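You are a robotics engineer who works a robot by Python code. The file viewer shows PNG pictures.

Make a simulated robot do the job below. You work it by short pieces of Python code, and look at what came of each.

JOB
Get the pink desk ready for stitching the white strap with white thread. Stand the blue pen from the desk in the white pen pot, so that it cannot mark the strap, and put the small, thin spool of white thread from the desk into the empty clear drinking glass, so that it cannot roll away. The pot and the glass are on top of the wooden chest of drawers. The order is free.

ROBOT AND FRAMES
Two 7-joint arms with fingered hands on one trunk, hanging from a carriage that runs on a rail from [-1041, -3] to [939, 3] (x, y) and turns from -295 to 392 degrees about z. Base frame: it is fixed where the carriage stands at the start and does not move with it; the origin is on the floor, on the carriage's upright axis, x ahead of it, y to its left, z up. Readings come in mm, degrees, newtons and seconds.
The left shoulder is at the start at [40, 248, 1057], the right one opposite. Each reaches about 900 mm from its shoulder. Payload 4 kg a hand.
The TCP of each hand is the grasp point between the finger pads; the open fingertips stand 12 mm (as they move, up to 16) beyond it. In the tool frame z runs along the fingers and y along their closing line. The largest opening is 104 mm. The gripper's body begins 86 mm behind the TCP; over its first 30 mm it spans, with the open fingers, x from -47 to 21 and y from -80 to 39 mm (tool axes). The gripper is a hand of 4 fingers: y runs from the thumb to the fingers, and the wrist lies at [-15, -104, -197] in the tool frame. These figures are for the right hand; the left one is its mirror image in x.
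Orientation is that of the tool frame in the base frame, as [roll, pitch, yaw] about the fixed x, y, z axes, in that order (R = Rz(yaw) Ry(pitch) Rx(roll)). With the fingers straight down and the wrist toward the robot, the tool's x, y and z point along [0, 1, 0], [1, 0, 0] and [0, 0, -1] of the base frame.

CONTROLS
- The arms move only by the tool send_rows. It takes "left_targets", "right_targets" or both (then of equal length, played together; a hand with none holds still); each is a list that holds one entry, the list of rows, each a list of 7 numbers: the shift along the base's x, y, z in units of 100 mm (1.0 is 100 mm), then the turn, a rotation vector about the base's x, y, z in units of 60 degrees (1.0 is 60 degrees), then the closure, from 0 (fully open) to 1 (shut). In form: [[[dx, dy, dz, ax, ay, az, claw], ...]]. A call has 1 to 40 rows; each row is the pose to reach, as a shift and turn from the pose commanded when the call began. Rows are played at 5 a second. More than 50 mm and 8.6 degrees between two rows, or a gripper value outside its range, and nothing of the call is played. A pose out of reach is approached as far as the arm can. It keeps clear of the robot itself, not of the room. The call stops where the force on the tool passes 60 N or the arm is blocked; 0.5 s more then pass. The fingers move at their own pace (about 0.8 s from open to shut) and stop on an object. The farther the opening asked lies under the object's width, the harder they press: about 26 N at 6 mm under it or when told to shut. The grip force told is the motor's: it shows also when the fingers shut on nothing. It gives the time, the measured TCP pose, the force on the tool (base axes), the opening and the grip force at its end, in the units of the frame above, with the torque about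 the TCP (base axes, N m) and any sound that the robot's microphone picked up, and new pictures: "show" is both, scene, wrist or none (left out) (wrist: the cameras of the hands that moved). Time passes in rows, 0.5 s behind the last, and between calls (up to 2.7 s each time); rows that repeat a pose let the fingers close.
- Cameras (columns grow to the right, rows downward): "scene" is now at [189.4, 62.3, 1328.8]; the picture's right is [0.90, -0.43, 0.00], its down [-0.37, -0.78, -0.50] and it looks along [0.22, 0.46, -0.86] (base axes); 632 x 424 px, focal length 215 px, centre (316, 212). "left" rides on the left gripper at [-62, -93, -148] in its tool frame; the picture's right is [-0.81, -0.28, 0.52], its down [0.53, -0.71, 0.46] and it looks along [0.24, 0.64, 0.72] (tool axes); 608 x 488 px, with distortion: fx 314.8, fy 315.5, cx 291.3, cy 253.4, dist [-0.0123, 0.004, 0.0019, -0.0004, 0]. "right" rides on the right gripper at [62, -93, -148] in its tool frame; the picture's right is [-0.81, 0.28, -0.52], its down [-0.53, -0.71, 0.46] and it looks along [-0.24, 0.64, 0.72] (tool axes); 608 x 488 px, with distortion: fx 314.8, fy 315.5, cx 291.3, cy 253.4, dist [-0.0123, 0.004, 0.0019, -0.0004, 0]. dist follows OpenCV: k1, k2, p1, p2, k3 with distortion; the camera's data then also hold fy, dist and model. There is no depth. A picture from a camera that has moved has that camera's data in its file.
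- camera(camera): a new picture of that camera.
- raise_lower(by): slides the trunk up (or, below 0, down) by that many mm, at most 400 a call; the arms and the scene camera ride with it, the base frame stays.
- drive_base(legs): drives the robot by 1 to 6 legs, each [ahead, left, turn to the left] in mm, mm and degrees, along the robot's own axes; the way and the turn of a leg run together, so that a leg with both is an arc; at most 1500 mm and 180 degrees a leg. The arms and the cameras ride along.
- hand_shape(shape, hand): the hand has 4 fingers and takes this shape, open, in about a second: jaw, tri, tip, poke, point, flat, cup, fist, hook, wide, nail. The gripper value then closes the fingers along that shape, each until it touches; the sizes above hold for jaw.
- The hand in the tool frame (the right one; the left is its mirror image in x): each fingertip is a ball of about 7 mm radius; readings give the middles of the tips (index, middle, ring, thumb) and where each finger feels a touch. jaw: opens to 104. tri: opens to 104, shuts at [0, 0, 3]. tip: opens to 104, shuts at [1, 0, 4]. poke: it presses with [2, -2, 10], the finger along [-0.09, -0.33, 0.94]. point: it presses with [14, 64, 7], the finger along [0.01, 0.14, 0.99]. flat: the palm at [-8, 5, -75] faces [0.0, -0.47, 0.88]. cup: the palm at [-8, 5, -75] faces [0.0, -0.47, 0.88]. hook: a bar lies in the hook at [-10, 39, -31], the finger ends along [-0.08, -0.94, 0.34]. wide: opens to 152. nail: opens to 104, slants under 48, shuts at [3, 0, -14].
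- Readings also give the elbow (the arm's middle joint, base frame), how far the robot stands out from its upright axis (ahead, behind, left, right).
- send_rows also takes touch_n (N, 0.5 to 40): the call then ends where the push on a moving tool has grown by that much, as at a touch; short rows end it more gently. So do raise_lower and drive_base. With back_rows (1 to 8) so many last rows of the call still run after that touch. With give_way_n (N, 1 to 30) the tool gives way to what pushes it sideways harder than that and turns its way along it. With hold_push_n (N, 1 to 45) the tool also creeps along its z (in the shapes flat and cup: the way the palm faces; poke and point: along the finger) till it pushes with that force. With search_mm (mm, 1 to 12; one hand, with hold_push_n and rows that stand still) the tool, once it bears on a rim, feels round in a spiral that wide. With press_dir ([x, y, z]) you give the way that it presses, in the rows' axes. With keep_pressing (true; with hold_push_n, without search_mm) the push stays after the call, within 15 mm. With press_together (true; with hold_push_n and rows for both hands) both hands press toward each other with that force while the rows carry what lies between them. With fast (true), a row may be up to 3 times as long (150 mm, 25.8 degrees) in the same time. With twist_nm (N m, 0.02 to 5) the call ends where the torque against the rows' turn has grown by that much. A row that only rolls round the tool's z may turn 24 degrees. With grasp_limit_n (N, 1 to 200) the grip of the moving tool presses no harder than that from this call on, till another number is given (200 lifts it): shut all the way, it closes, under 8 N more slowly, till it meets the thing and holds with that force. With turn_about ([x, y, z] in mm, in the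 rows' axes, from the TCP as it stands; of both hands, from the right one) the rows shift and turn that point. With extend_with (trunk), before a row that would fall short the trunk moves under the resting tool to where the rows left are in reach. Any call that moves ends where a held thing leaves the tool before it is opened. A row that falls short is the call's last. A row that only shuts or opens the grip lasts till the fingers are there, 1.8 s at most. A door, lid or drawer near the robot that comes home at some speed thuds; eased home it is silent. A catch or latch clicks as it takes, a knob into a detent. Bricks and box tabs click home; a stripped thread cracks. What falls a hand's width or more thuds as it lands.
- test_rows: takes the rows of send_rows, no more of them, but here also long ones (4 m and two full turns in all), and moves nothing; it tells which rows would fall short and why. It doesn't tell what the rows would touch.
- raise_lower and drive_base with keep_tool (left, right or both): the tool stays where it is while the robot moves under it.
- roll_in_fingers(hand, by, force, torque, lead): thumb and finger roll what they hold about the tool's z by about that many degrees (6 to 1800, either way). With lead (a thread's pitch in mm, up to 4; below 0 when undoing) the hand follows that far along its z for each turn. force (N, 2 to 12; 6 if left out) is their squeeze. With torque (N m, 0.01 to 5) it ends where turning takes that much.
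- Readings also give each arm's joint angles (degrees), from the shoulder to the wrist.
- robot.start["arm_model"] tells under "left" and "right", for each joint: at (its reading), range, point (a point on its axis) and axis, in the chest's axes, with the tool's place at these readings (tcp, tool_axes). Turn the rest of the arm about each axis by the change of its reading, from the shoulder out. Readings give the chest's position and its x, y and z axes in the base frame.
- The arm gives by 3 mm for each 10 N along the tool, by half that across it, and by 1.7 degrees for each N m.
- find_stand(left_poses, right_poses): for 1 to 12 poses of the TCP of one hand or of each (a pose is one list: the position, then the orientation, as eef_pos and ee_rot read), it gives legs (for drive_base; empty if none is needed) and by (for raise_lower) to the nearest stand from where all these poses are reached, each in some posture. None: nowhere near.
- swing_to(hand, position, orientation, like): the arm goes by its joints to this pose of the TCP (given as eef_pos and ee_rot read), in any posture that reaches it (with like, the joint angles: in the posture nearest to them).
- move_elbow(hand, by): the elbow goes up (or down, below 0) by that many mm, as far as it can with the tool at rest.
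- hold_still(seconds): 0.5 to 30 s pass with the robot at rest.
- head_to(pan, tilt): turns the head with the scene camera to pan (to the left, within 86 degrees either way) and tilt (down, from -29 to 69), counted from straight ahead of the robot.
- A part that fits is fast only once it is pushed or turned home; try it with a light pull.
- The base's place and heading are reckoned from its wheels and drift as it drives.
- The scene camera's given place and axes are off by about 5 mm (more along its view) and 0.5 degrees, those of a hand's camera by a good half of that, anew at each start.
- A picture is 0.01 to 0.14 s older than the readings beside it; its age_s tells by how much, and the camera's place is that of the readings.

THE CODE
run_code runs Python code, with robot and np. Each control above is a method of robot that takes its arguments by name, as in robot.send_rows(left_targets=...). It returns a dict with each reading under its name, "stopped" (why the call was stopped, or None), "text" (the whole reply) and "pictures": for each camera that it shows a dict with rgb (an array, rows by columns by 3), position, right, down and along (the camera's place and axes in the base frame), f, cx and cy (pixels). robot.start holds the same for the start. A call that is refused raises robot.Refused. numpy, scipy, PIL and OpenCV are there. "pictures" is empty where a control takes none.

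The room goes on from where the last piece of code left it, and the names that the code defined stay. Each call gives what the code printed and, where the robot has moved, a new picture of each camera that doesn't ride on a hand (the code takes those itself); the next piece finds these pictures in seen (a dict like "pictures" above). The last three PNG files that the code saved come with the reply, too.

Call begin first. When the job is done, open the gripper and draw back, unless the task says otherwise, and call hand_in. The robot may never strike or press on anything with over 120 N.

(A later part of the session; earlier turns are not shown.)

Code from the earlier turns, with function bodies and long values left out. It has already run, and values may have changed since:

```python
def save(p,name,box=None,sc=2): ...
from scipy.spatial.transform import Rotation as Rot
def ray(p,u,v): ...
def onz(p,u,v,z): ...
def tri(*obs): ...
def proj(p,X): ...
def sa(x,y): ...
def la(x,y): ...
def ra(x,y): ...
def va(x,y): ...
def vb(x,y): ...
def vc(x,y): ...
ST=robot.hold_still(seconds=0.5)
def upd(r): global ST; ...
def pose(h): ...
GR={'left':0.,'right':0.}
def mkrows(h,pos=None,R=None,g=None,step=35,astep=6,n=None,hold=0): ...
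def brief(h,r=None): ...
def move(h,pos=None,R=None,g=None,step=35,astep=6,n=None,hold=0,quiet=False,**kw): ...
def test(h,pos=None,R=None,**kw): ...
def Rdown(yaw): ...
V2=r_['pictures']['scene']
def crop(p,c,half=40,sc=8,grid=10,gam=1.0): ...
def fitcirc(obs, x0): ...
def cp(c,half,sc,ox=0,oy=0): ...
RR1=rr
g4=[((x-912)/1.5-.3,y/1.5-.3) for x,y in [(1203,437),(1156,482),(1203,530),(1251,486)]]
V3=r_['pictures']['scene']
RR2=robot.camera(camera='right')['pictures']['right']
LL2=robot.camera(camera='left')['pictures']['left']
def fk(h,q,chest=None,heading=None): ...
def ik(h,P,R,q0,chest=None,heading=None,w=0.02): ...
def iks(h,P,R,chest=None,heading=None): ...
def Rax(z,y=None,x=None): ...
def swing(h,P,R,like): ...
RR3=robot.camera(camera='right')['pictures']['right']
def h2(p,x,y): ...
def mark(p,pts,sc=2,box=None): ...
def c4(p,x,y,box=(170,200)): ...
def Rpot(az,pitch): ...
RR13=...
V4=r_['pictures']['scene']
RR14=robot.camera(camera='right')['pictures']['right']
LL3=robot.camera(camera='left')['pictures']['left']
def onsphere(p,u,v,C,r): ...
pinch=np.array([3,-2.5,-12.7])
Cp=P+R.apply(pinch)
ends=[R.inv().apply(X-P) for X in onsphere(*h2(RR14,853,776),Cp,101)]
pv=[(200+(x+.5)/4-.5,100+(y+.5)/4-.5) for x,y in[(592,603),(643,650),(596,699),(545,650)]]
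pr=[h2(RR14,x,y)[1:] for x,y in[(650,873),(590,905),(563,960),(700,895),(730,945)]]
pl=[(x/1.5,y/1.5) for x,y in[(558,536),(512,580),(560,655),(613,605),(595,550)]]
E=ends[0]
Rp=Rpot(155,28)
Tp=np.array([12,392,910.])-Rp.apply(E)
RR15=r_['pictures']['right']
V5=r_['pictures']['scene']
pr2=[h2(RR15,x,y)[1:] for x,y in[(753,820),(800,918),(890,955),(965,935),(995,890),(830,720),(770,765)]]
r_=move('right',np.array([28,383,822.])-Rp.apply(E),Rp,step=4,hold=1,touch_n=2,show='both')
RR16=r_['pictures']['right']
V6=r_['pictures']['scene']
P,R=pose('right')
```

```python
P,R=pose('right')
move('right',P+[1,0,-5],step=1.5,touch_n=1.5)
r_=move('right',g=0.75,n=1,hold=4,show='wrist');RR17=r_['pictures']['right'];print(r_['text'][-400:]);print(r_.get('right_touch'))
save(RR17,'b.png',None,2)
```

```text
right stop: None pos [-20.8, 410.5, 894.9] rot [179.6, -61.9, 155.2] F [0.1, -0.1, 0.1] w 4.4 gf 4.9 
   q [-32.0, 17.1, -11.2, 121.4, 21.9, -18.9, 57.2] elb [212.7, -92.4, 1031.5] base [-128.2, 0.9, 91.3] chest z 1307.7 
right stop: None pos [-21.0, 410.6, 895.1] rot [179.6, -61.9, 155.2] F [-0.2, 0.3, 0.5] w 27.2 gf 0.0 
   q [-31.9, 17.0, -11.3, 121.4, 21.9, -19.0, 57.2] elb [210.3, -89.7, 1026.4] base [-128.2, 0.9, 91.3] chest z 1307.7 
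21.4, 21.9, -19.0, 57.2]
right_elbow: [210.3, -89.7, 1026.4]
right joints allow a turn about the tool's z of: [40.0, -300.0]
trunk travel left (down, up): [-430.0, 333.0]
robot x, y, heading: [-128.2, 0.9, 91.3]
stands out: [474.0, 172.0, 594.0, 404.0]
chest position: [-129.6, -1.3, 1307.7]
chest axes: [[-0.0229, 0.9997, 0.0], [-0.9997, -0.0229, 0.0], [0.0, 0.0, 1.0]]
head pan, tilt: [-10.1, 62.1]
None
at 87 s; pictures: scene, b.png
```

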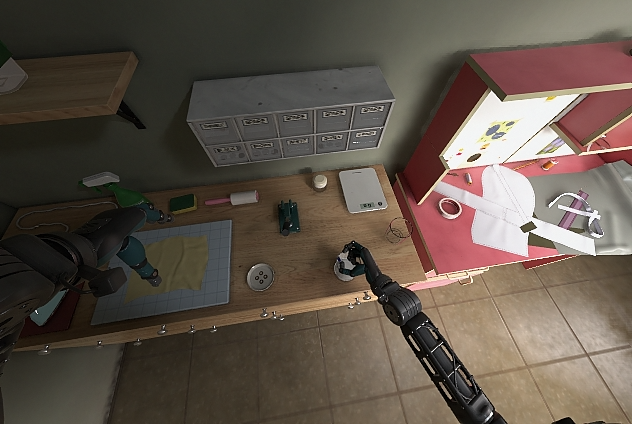

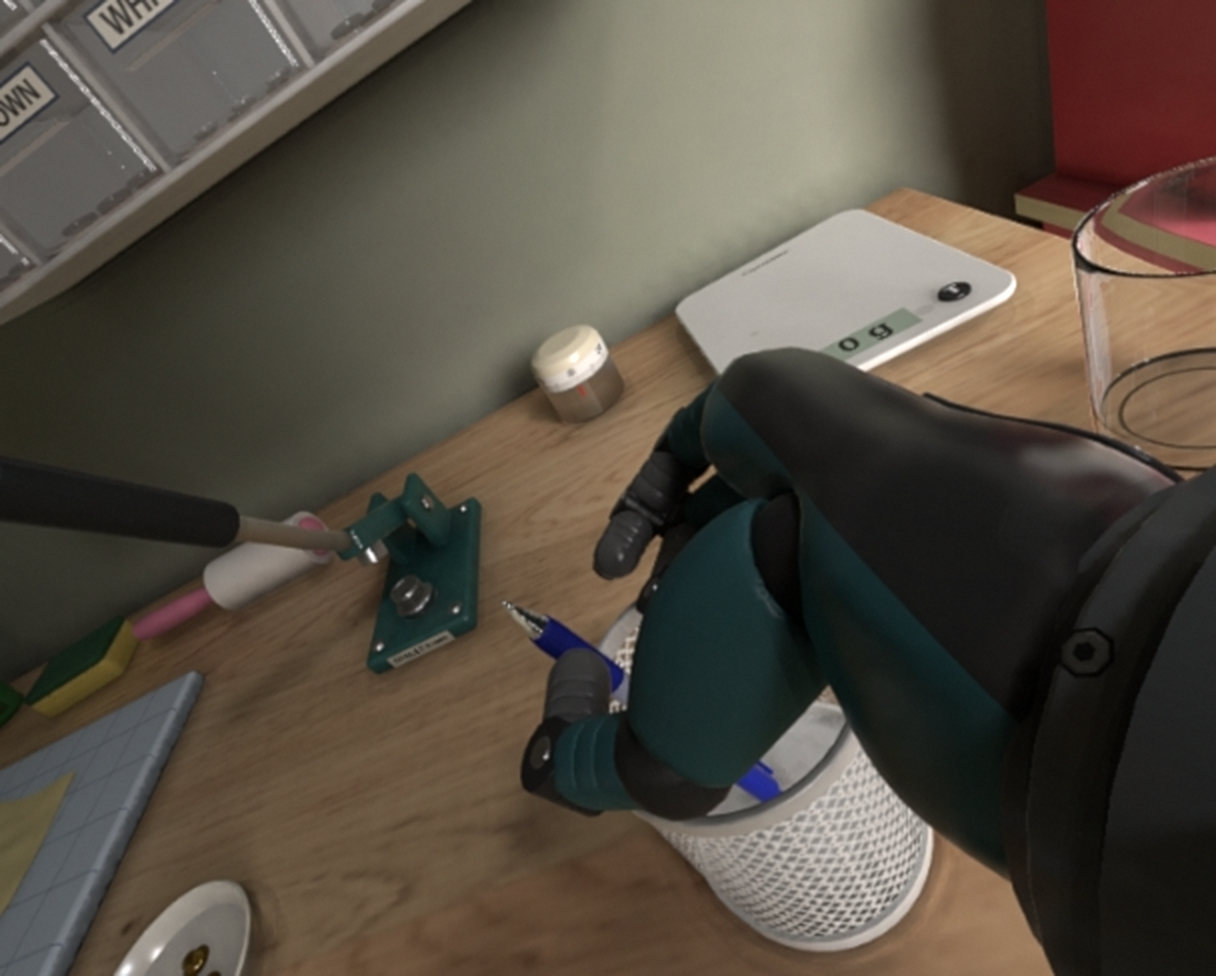

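```python
P,R=pose('right')
move('right',P+[12,-5,45],step=8,touch_n=3)
r_=move('right',[90,400,1010],step=25,hold=2,show='both');RR18=r_['pictures']['right'];V7=r_['pictures']['scene']
save(RR18,'b.png',None,2);save(V7,'a.png',(280,190,450,330),6)
```

```text
right stop: None pos [-8.0, 405.1, 940.8] rot [179.6, -61.9, 155.2] F [0.4, 0.3, -0.1] w 27.2 gf 0.0 
   q [-34.3, 18.4, -8.0, 129.7, 22.1, -25.0, 59.4] elb [220.9, -105.4, 1034.9] base [-128.2, 0.9, 91.3] chest z 1308.1 
right stop: None pos [88.1, 399.8, 1010.4] rot [179.6, -61.9, 155.2] F [0.8, 0.1, -0.4] w 27.3 gf 0.1 
   q [-43.3, 36.5, 11.1, 138.3, 40.7, -24.7, 64.7] elb [320.4, -105.8, 1101.2] base [-128.2, 0.9, 91.3] chest z 1307.5
at 91 s; pictures: scene, b.png, a.png
```

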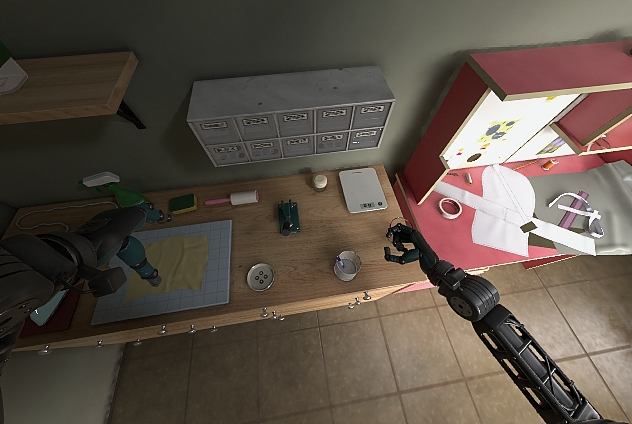

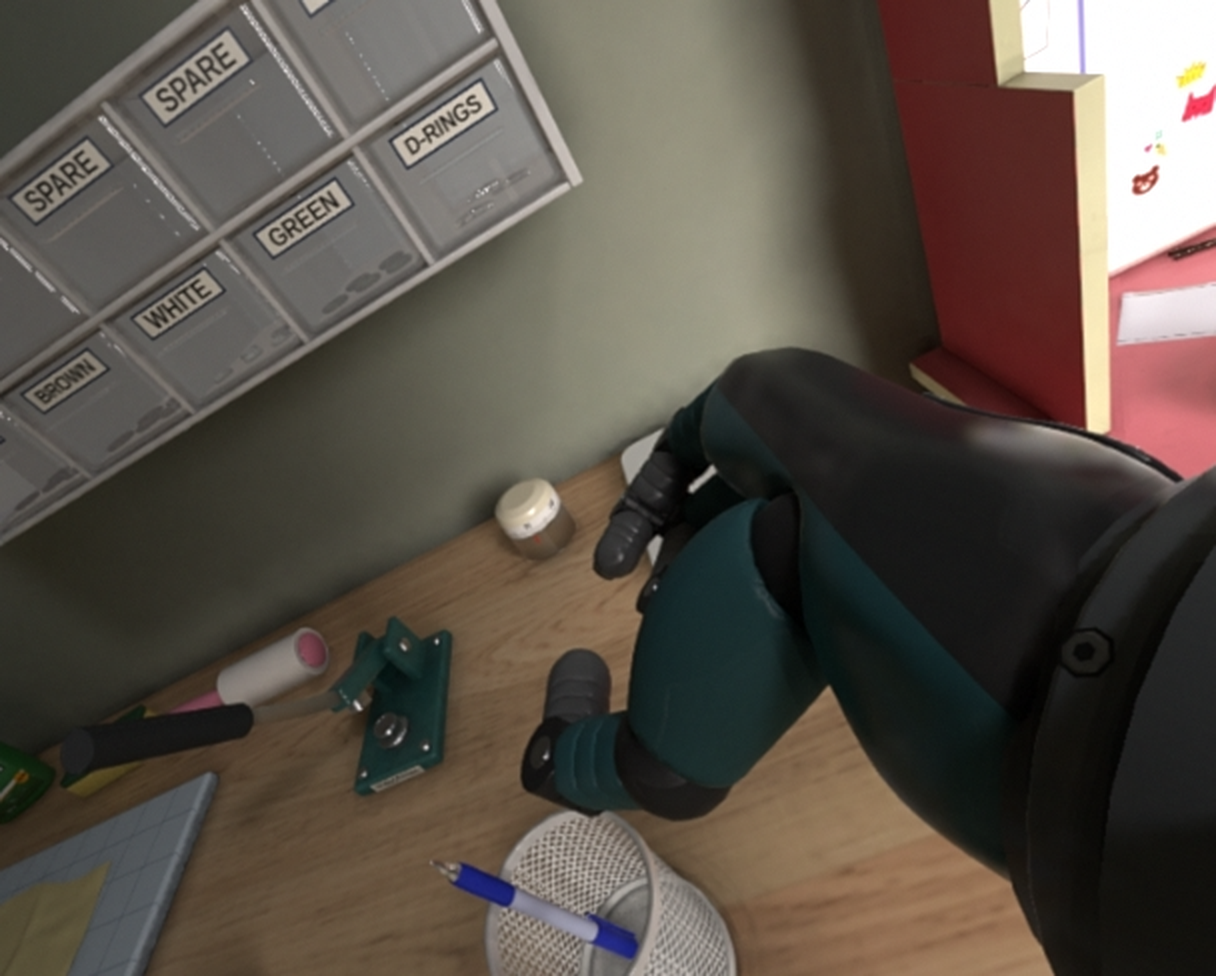

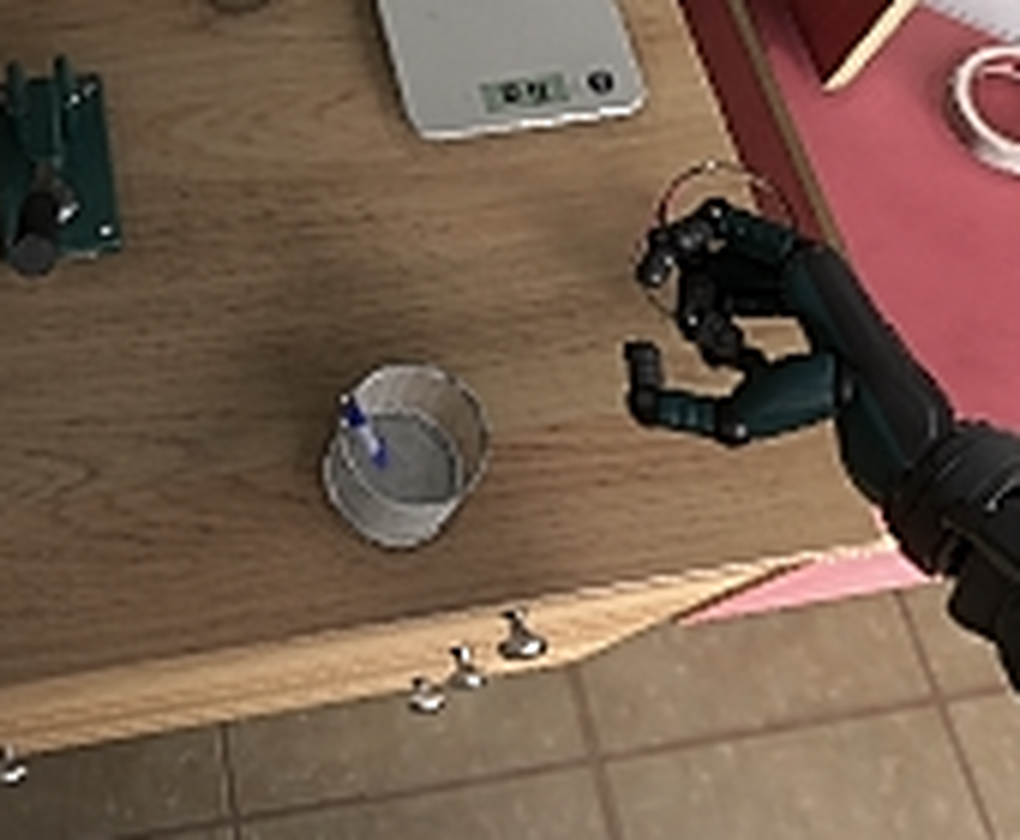

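```python
r_=upd(robot.drive_base(legs=[[0,-620,0]]));brief('right');brief('left')
r_=upd(robot.head_to(pan=-15,tilt=45));V8=r_['pictures']['scene']
RR19=robot.camera(camera='right')['pictures']['right'];LL5=robot.camera(camera='left')['pictures']['left']
save(RR19,'b.png',None,2);save(V8,'a.png',(200,130,500,330),5);save(LL5,'c.png',None,2)
```

```text
right stop: None pos [711.5, 401.5, 1011.5] rot [179.7, -61.9, 154.8] F [0.3, -0.1, 0.3] w 27.3 gf 0.0 
   q [-43.4, 36.5, 11.1, 138.3, 40.7, -24.6, 64.7] elb [936.9, -107.3, 1100.8] base [491.3, 2.8, 90.9] chest z 1308.4 
left stop: None pos [237.7, 394.9, 1200.6] rot [-179.9, 0.0, -179.1] F [-0.5, -0.1, -0.2] w 103.7 gf 0.0 
   q [37.7, 56.0, -13.5, 143.9, 59.5, -110.1, 52.6] elb [-23.8, 172.8, 1175.5] base [491.3, 2.8, 90.9] chest z 1308.4
at 96 s; pictures: scene, b.png, a.png, c.png
```

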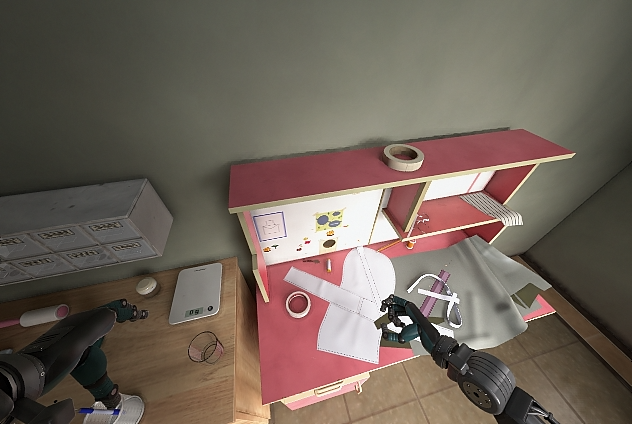

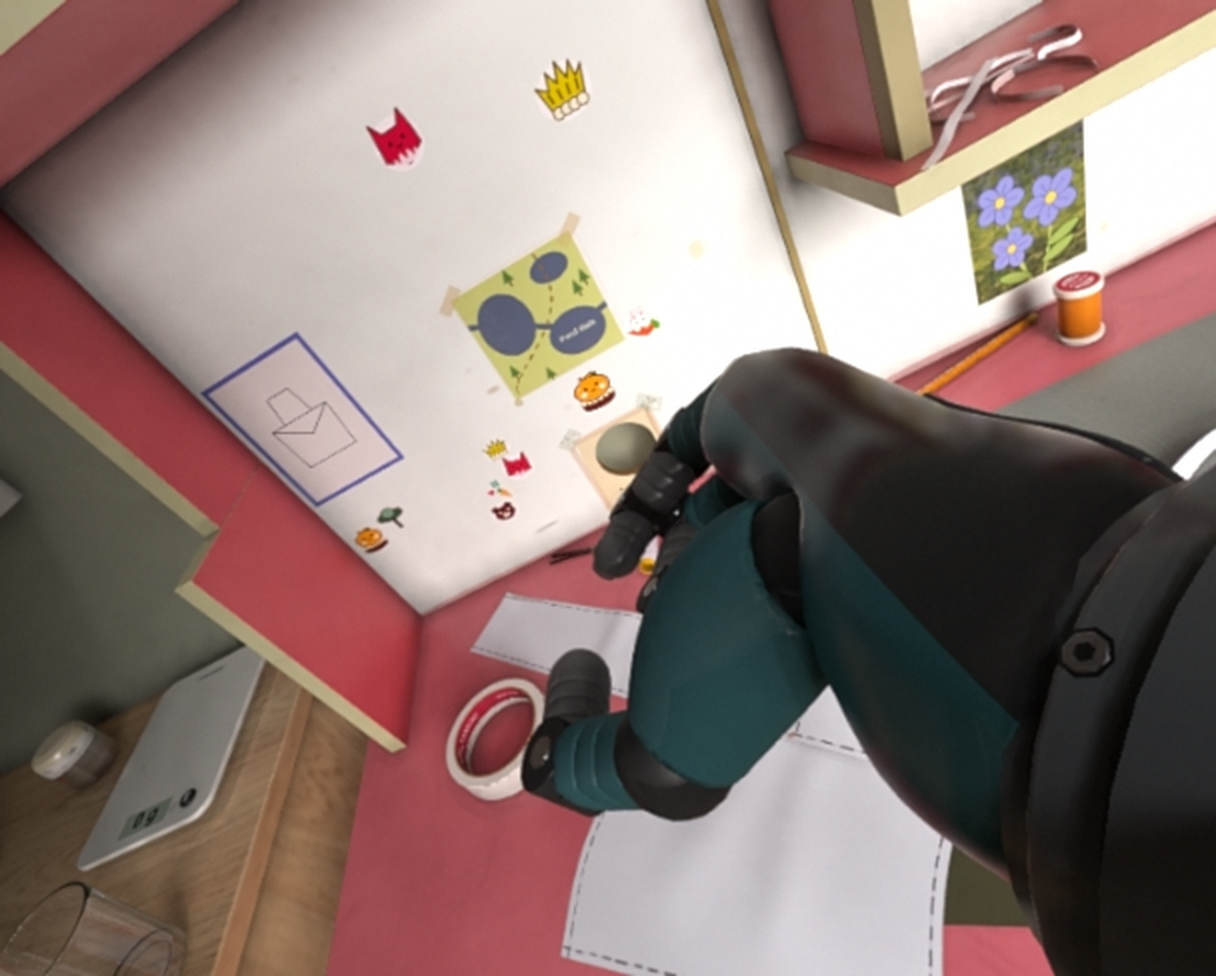

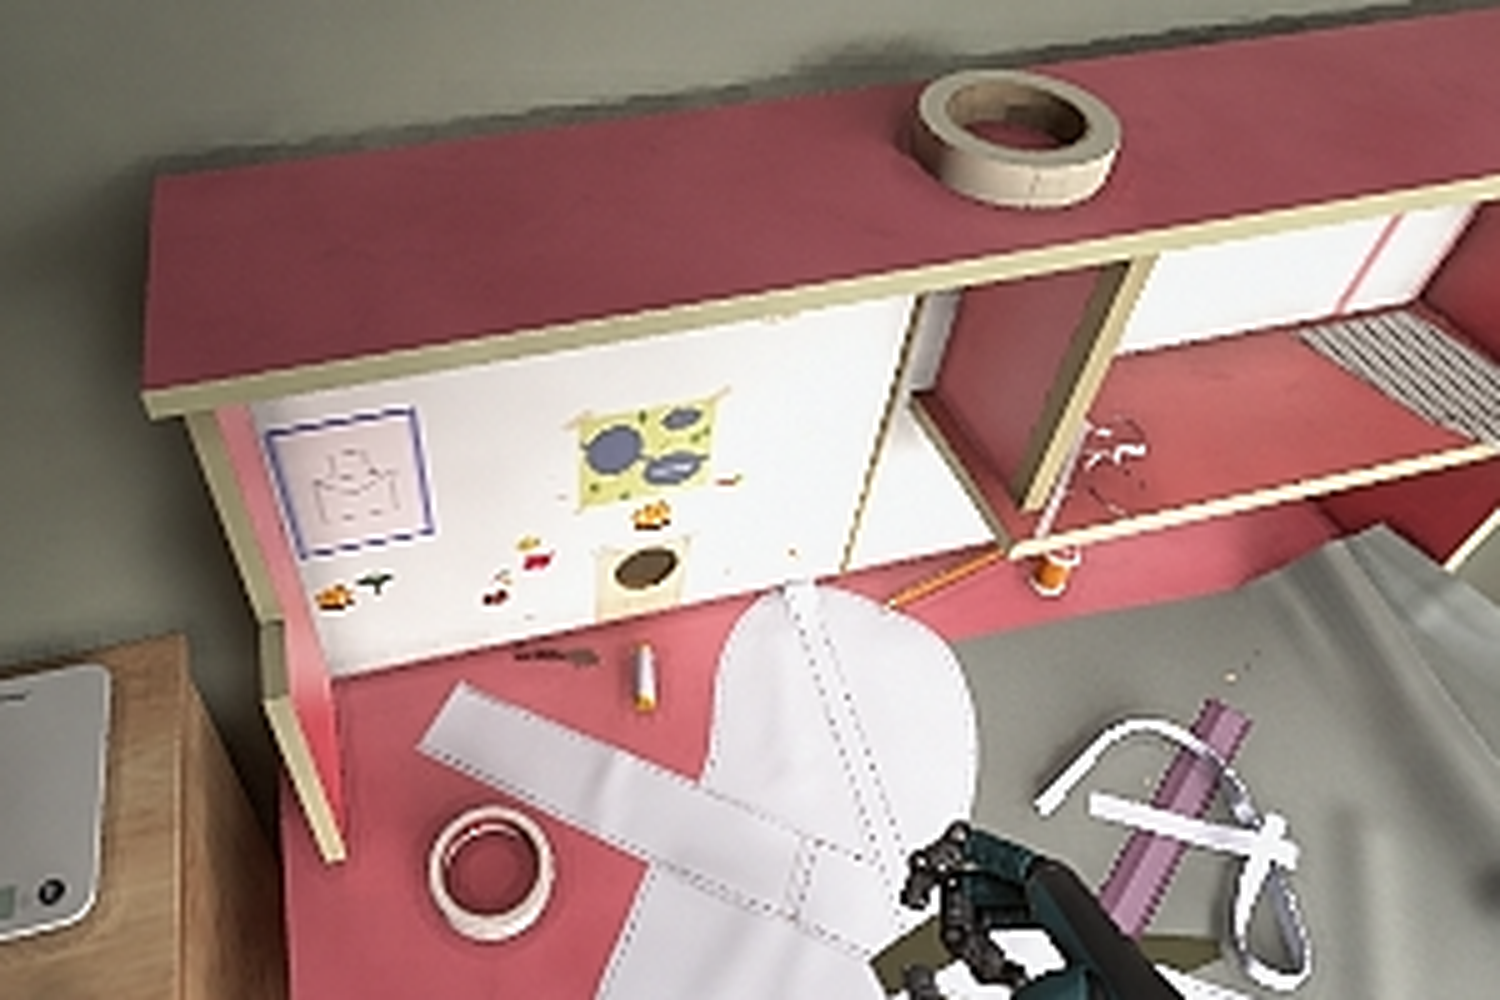

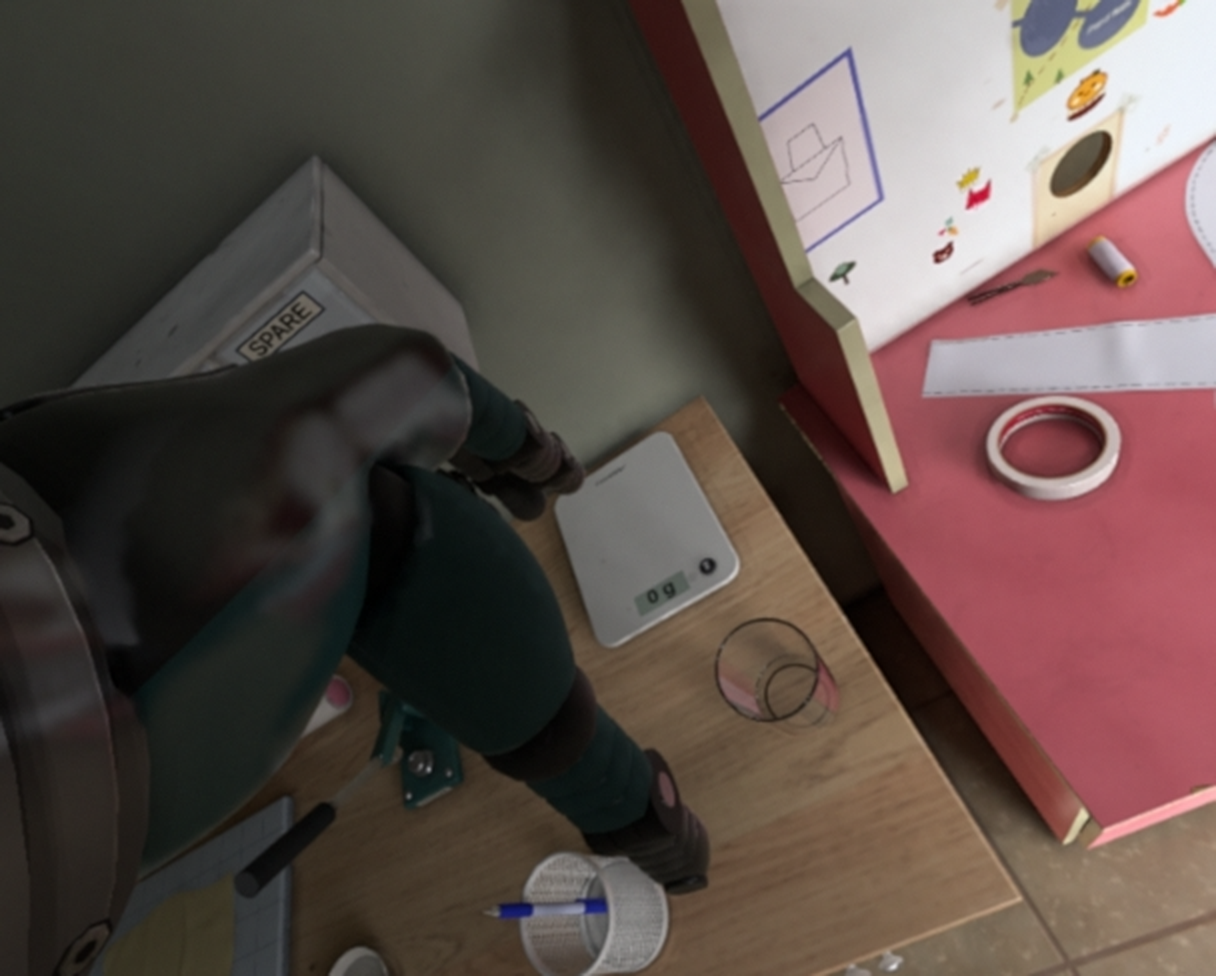

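```python
def v8(x,y): return (V8,200+(x+.5)/5-.5,130+(y+.5)/5-.5)
print('near',tri(h2(LL5,1126,279),(RR2,(1354-912)/1.5,433/1.5),v8(645,706)))
print('far',tri(h2(LL5,1096,244),(RR2,(1371-912)/1.5,408/1.5),v8(643,650)))
for p_,a_,b_ in[(LL5,(563,139.5),(548,122)),(RR2,(294.7,288.7),(306,272))]:
    print(onz(p_,*a_,749),onz(p_,*b_,749))
print('back panel',onz(*h2(LL5,1033,250),740.4),onz(*h2(LL5,1200,148),740.4),onz(*h2(RR19,423,614),740.4),onz(*v8(845,570),740.4))
print('shelf',tri(h2(RR19,897,186),v8(1008,548),sa(652,200)),tri(h2(RR19,787,154),v8(912,397)))
print('ripper',onz(*h2(LL5,1057,274),743),onz(*h2(LL5,968,300),743))
print('cloth edge',[onz(*v8(*q),741) for q in[(712,720),(720,640),(750,600),(700,785),(600,742)]])
print('top front',tri(v8(143,390),(V3,266,110),(V2,1308/2.5,287/2.5)))
g5=[h2(LL5,*q)[1:] for q in[(768,618),(716,668),(768,721),(819,668)]]
g6=[h2(RR13,*q)[1:] for q in[(198,757),(212,790),(165,868),(100,921),(81,900),(125,810)]]
g7=[h2(RR3,*q)[1:] for q in[(473,76),(462,95),(495,132),(540,150),(548,135),(515,93)]]
g8=[(x/1.5,y/1.5) for x,y in[(760,305),(697,355),(750,392),(820,342)]]
print('glass rim',fitcirc([(LL5,g5),(RR13,g6),(RR3,g7),(LL2,g8),(RR1,g4)],[220,480,870,38]))
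```

```text
near (array([676.7, 696.2, 759.9]), [2.4, 3.7, 1.8])
far (array([690.4, 750.8, 758.7]), [2.8, 5.1, 2.5])
[686.  704.9 749. ] [699.9 759.1 749. ]
[677.2 702.2 749. ] [688.9 756.7 749. ]
back panel [668.  803.7 740.4] [835.7 800.9 740.4] [411.1 804.4 740.4] [915.8 801.7 740.4]
shelf (array([923.6, 632.4, 984.3]), [1.3, 1.6, 0.7]) (array([925. , 792.6, 984. ]), [0.7, 0.7])
ripper [659.4 757.9 743. ] [586.8 790.6 743. ]
cloth edge [array([735.6, 678.7, 741. ]), array([769.5, 754.8, 741. ]), array([812.3, 790.4, 741. ]), array([706.3, 624.2, 741. ]), array([634.9, 682.3, 741. ])]
top front (array([ 400.8,  641.3, 1252.1]), [2.9, 3.1, 4.0])
glass rim (array([226.5, 487.8, 871.7,  38.8]), np.float64(2.3641391823634077))
at 96 s; pictures: none, as the robot has not moved
```

```python
r_=upd(robot.hand_shape(shape='tip',hand='right'));GR['right']=0;print(r_['right_fingertips'])
upd(robot.head_to(pan=-45,tilt=62))
ims=[];TS={}
for g in(0.68,0.85):
    r_=move('right',g=g,n=1,hold=4,show='both',quiet=True);print(g,r_['right_grip_width'],r_['right_fingertips'])
    TS[g]=r_['pictures']
    c=proj(r_['pictures']['scene'],pose('right')[0]+pose('right')[1].apply([0,0,-50]))
    ims.append(crop(r_['pictures']['scene'],c,45,8,gam=.6))
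save(np.hstack(ims),'a.png',None,1);save(np.hstack([TS[g]['right']['rgb'] for g in TS]),'b.png',None,1.4)
```

```text
[[-0.2, 56.6, 3.3], [-8.2, -4.3, -48.1], [-25.4, -6.6, -55.1], [0.6, -58.7, 2.3]]
0.68 33.4 [[-0.2, 22.8, 3.6], [-7.5, -4.0, -46.4], [-25.4, -6.6, -55.1], [-0.3, -25.1, 2.7]]
0.85 16.1 [[-0.6, 15.5, 4.5], [-8.9, -4.6, -46.6], [-25.4, -6.6, -55.1], [0.6, -16.4, 3.1]]
at 103 s; pictures: scene, a.png, b.png
```

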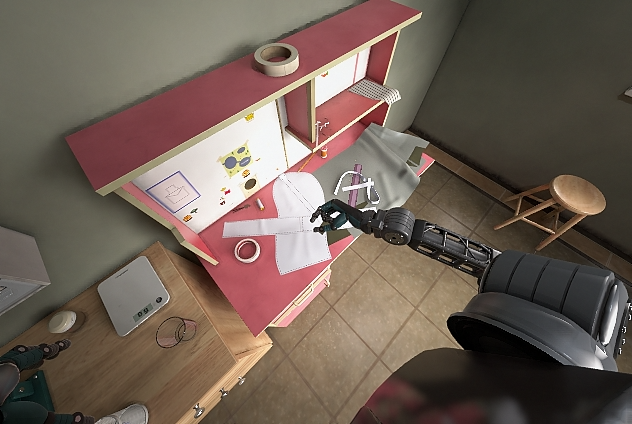

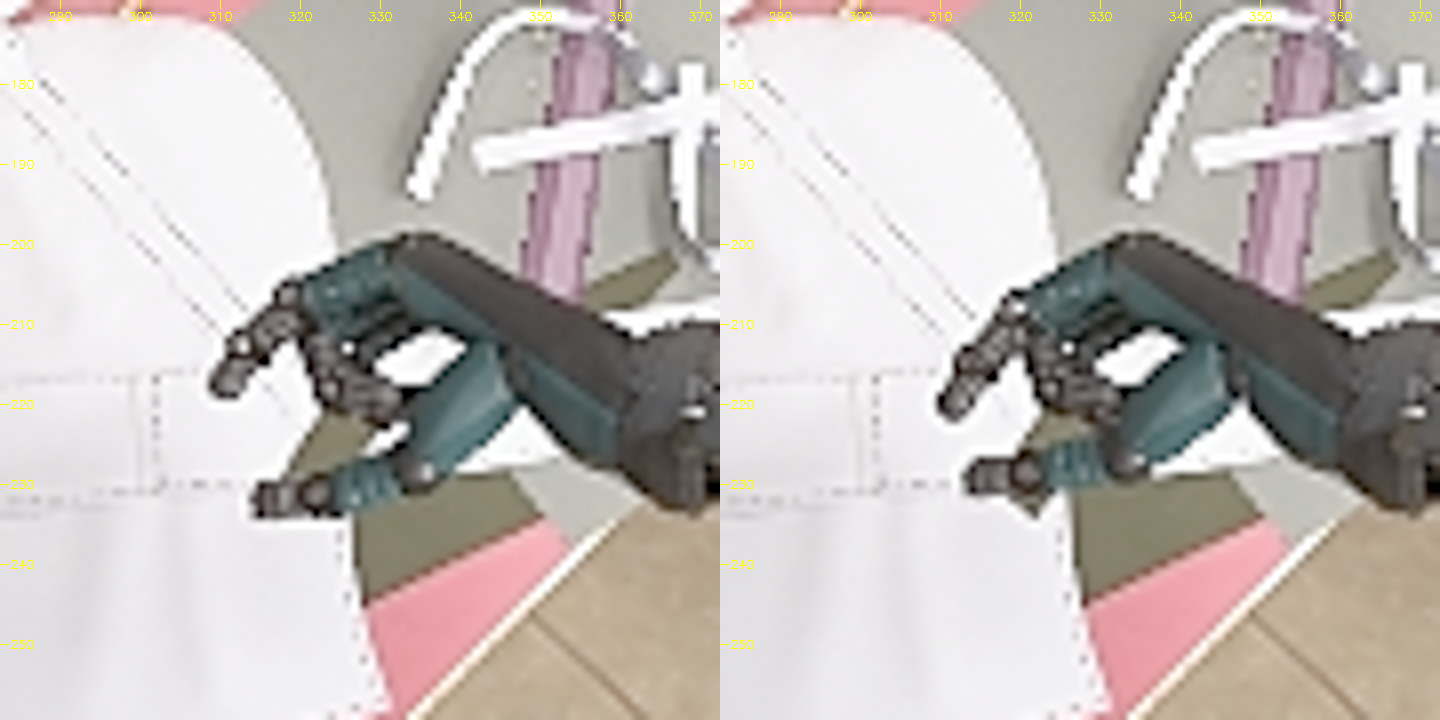

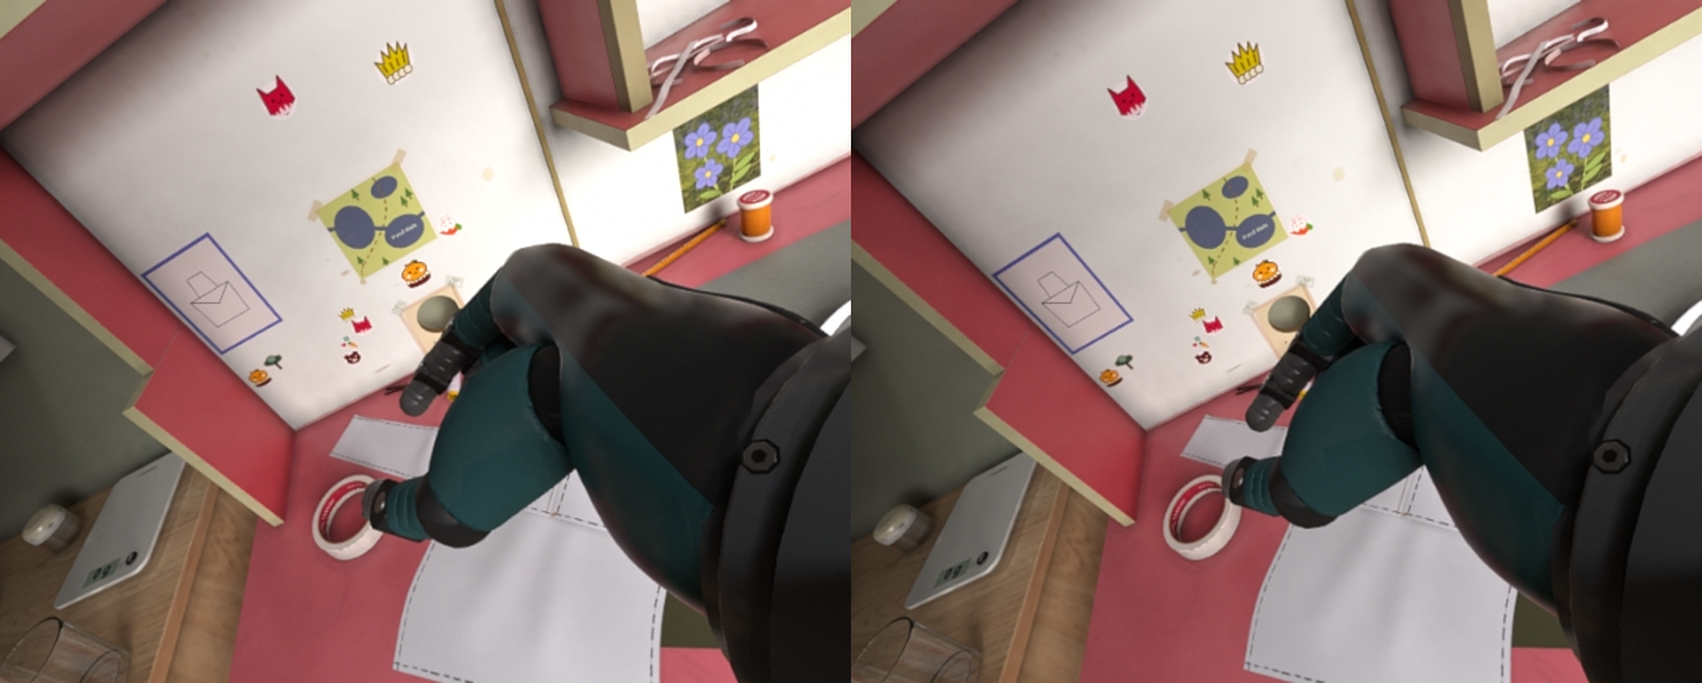

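```python
def onplane(p,u,v,P0,n):
    o,d=ray(p,u,v);return o+d*((P0-o)@n)/(d@n)
P,R=pose('right');ps=TS[0.85]['scene'];c=proj(ps,P+R.apply([0,0,-50]))
f=cp(c,45,8,720,0)
for nm,q in dict(itip=(950,405),iDIPout=(955,352),iPIPout=(1010,292),iMCPout=(1135,233),ttip=(980,476),tIPout=(1030,492),tMCPout=(1130,482),midfront=(1025,375)).items():
    print(nm,R.inv().apply(onplane(ps,*f([q])[0],P,R.apply([1,0,0]))-P))
def Rsp(axis_deg,tau):
    u=np.array([np.cos(np.radians(axis_deg)),np.sin(np.radians(axis_deg)),0]);t=np.radians(tau)
    return Rax(u*np.sin(t)+np.array([0,0,-np.cos(t)]),y=[-u[1],u[0],0])
for Z in(1100,1160,1210):
    q,e=ik('right',np.array([684,716,750.]),Rsp(77,38),[40,40,-20,70,60,-50,-40],[491,3,Z]);_,_,pts=fk('right',q,[491,3,Z]);print(Z,q,round(e,1),pts[3],pts[5])
```

```text
itip [ 0.  14.6  3.1]
iDIPout [ 0.  32.6 -5.8]
iPIPout [ -0.   43.2 -34. ]
iMCPout [ -0.   39.  -85.6]
ttip [  0.  -16.    1.6]
tIPout [  0.  -30.3 -14. ]
tMCPout [  0.  -44.2 -49.1]
midfront [  0.   10.6 -27.9]
1100 [ 40.3  30.2 -37.   76.2  59.3 -47.6 -71.4] 0.0 [882.7 255.2 894.7] [761.  585.7 914.7]
1160 [ 37.7  27.2 -37.5  68.9  61.2 -41.6 -78.4] 0.0 [867.  250.2 939.8] [761.  585.7 914.7]
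1210 [ 36.4  23.3 -36.7  60.6  64.3 -37.2 -87.1] 0.0 [847.  249.6 978.9] [761.  585.7 914.7]
at 103 s; pictures: none, as the robot has not moved
```

```python
def simpath(h,P1,R1,n=6):
    q=np.array(ST[h+'_joint angles']);P0,R0_=pose(h);rv=(R1*R0_.inv()).as_rotvec()
    for s_ in np.linspace(0,1,n):
        Rs=Rot.from_rotvec(rv*s_)*R0_;Ps=P0+(np.array(P1)-P0)*s_
        q,e=ik(h,Ps,Rs,q);_,_,pts=fk(h,q);print(q,round(e,1),'elb',pts[3],'wr',pts[5],'cam',Ps+Rs.apply([62,-93,-148]))
Rs_=Rsp(77,45)
simpath('right',[700,560,1000],Rs_)
t=test('right',[700,560,1000],Rs_)
if 'every row is in reach' in t['text']:
    r_=move('right',[700,560,1000],Rs_,g=0.68,hold=1,show='wrist');RR20=r_['pictures']['right']
    upd(robot.raise_lower(by=-130,touch_n=8));brief('right');brief('left')
    RR21=robot.camera(camera='right')['pictures']['right']
    save(RR20,'a.png',None,2);save(RR21,'b.png',None,2)
    upd(robot.head_to(pan=-15,tilt=45))
```

```text
[-43.5  36.7  11.2 138.3  40.9 -24.6  64.7] 0.0 elb [ 939.9 -105.8 1101.4] wr [ 830.2  229.4 1090.9] cam [ 763.1  273.8 1135.7]
[-34.6  51.8   5.9 134.1  37.5 -22.1  54.3] 0.0 elb [ 997.1  -37.7 1127.9] wr [ 834.8  274.7 1104.6] cam [ 747.5  294.4 1126. ]
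[-20.   64.5  -6.1 130.   35.4 -21.1  41.5] 0.0 elb [1030.5   30.2 1163.7] wr [ 829.9  317.3 1121.4] cam [ 738.5  314.4 1110.5]
[  0.9  68.  -23.6 126.1  40.5 -24.6  16.2] 0.0 elb [1034.7   80.8 1176. ] wr [ 815.9  354.9 1137. ] cam [ 737.7  336.5 1092.2]
[ 17.   65.2 -36.3 122.3  44.2 -31.  -11.9] 0.0 elb [1024.7  118.7 1169.6] wr [ 795.5  386.  1147.5] cam [ 744.6  362.8 1074.5]
[ 28.1  61.3 -45.9 118.4  42.9 -36.6 -36.5] 0.0 elb [1011.3  151.5 1164.1] wr [ 772.7  411.  1150.1] cam [ 757.2  394.4 1060.8]
every row is in reach
right fingertips at the last pose, as now bent (base frame): [[686.0, 566.0, 996.0], [698.0, 533.0, 1038.0], [702.0, 538.0, 1055.0], [716.0, 559.0, 997.0]]
right stop: None pos [701.1, 561.6, 998.4] rot [-179.8, 45.1, -102.7] F [0.1, -0.4, -0.7] w 33.3 gf 0.0 
   q [33.6, 63.4, -52.4, 118.2, 42.2, -34.5, -33.1] elb [1016.5, 160.1, 1178.0] base [491.6, 2.8, 90.9] chest z 1308.4 
right stop: None pos [700.1, 560.4, 868.3] rot [179.9, 45.0, -103.0] F [0.7, -0.2, -0.9] w 33.3 gf 0.1 
   q [33.9, 63.4, -53.0, 118.0, 41.8, -34.1, -32.7] elb [1018.0, 161.3, 1051.9] base [491.6, 2.8, 90.9] chest z 1179.0 
left stop: None pos [237.2, 395.6, 1070.0] rot [-179.9, 0.0, -179.1] F [0.7, -0.1, -0.1] w 103.7 gf 0.0 
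   q [37.1, 56.1, -13.3, 144.0, 59.2, -109.9, 52.6] elb [-26.3, 168.5, 1046.0] base [491.6, 2.8, 90.9] chest z 1179.0
at 118 s; pictures: scene, a.png, b.png
```

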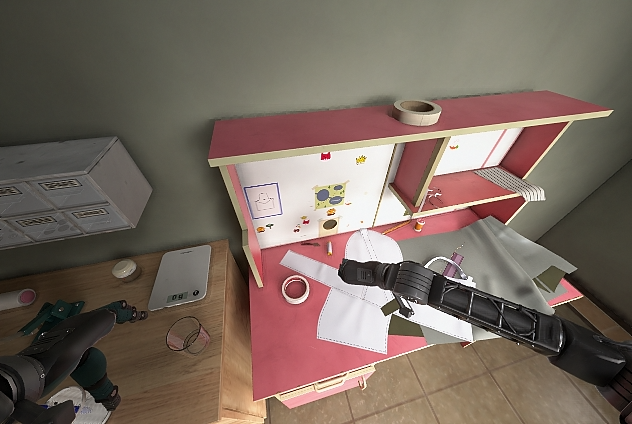

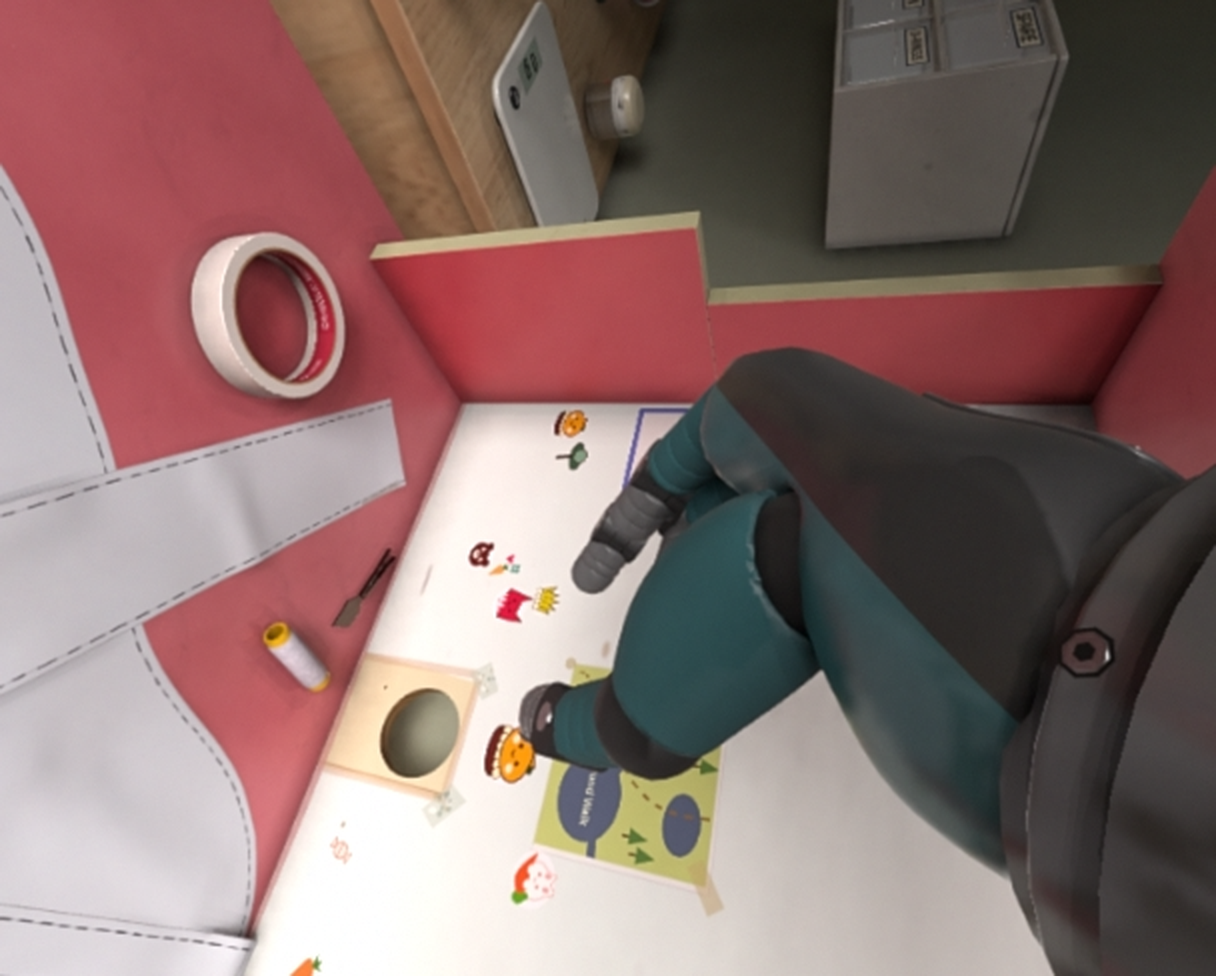

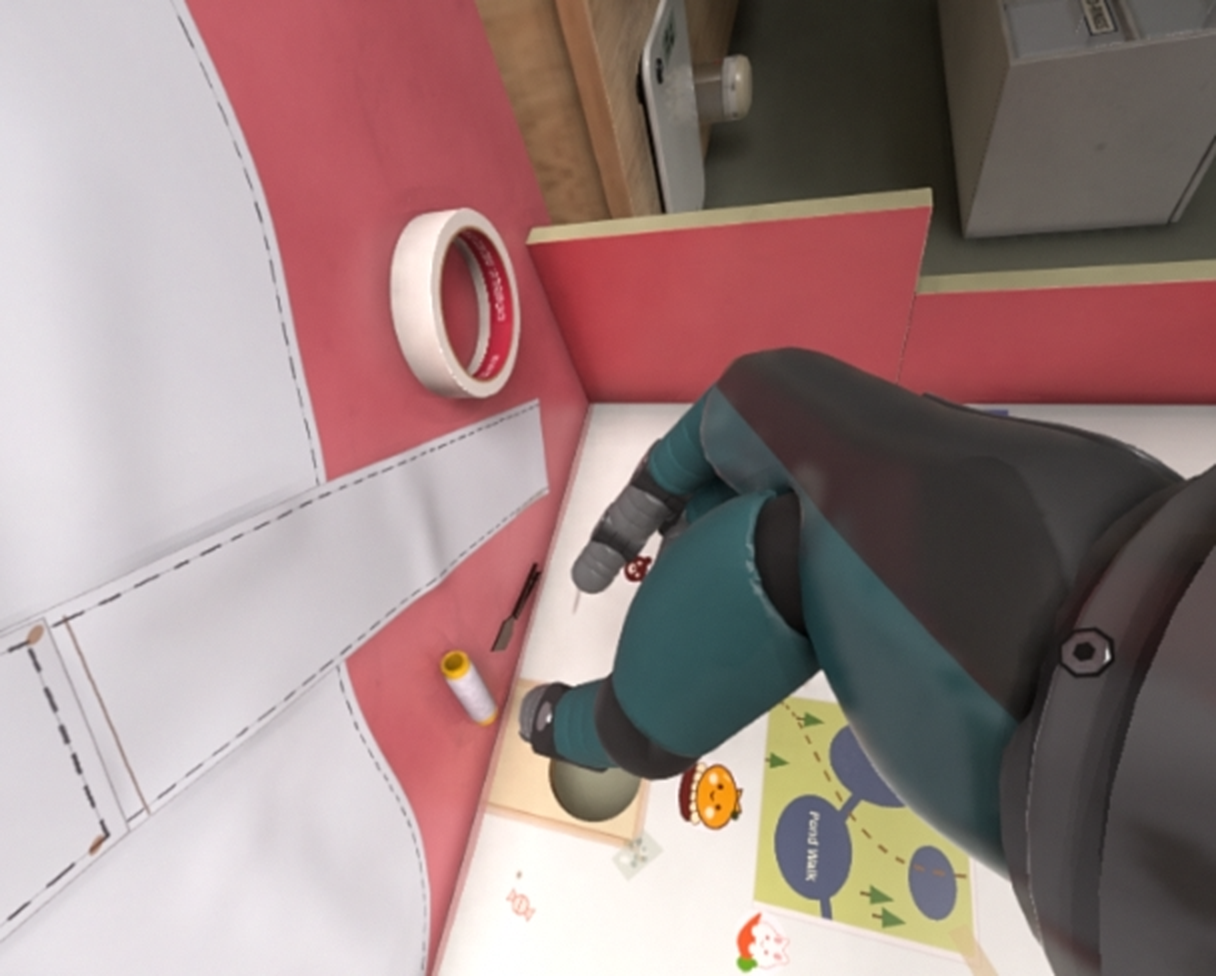

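```python
n_=tri(h2(RR20,276,634),h2(RR21,454,665));f_=tri(h2(RR20,318,680),h2(RR21,484,713));print(n_,f_)
for z in(749,):
    print(onz(*h2(RR20,276,634),z),onz(*h2(RR20,318,680),z),onz(*h2(RR21,454,665),z),onz(*h2(RR21,484,713),z))
print('corner',tri(h2(RR20,462,402),h2(RR21,589,402)))
print('dia',np.linalg.norm(n_[0]-RR21['position'])*14/315)
t=test('right',[690,700,805],Rs_)
r_=move('right',[690,700,805],Rs_,step=15,hold=2,show='wrist');RR22=r_['pictures']['right'];save(RR22,'b.png',None,2)
```

```text
(array([680.2, 705.3, 748.2]), [0.5, 0.5]) (array([693.1, 758.8, 747.7]), [0.6, 0.6])
[680.8 704.6 749. ] [693.9 757.4 749. ] [680.1 703.8 749. ] [693.  756.1 749. ]
corner (array([413.8, 796.8, 741.6]), [0.5, 0.5])
dia 16.30712295122453
every row is in reach
right fingertips at the last pose, as now bent (base frame): [[668.0, 709.0, 803.0], [688.0, 674.0, 845.0], [692.0, 679.0, 862.0], [715.0, 697.0, 803.0]]
right stop: None pos [690.9, 700.6, 806.4] rot [179.9, 45.0, -103.0] F [-0.1, 0.7, 0.2] w 33.3 gf 0.0 
   q [47.7, 42.6, -62.1, 81.3, 60.9, -26.9, -58.9] elb [935.5, 247.6, 1018.2] base [491.6, 2.8, 90.9] chest z 1179.0
at 121 s; pictures: scene, b.png
```

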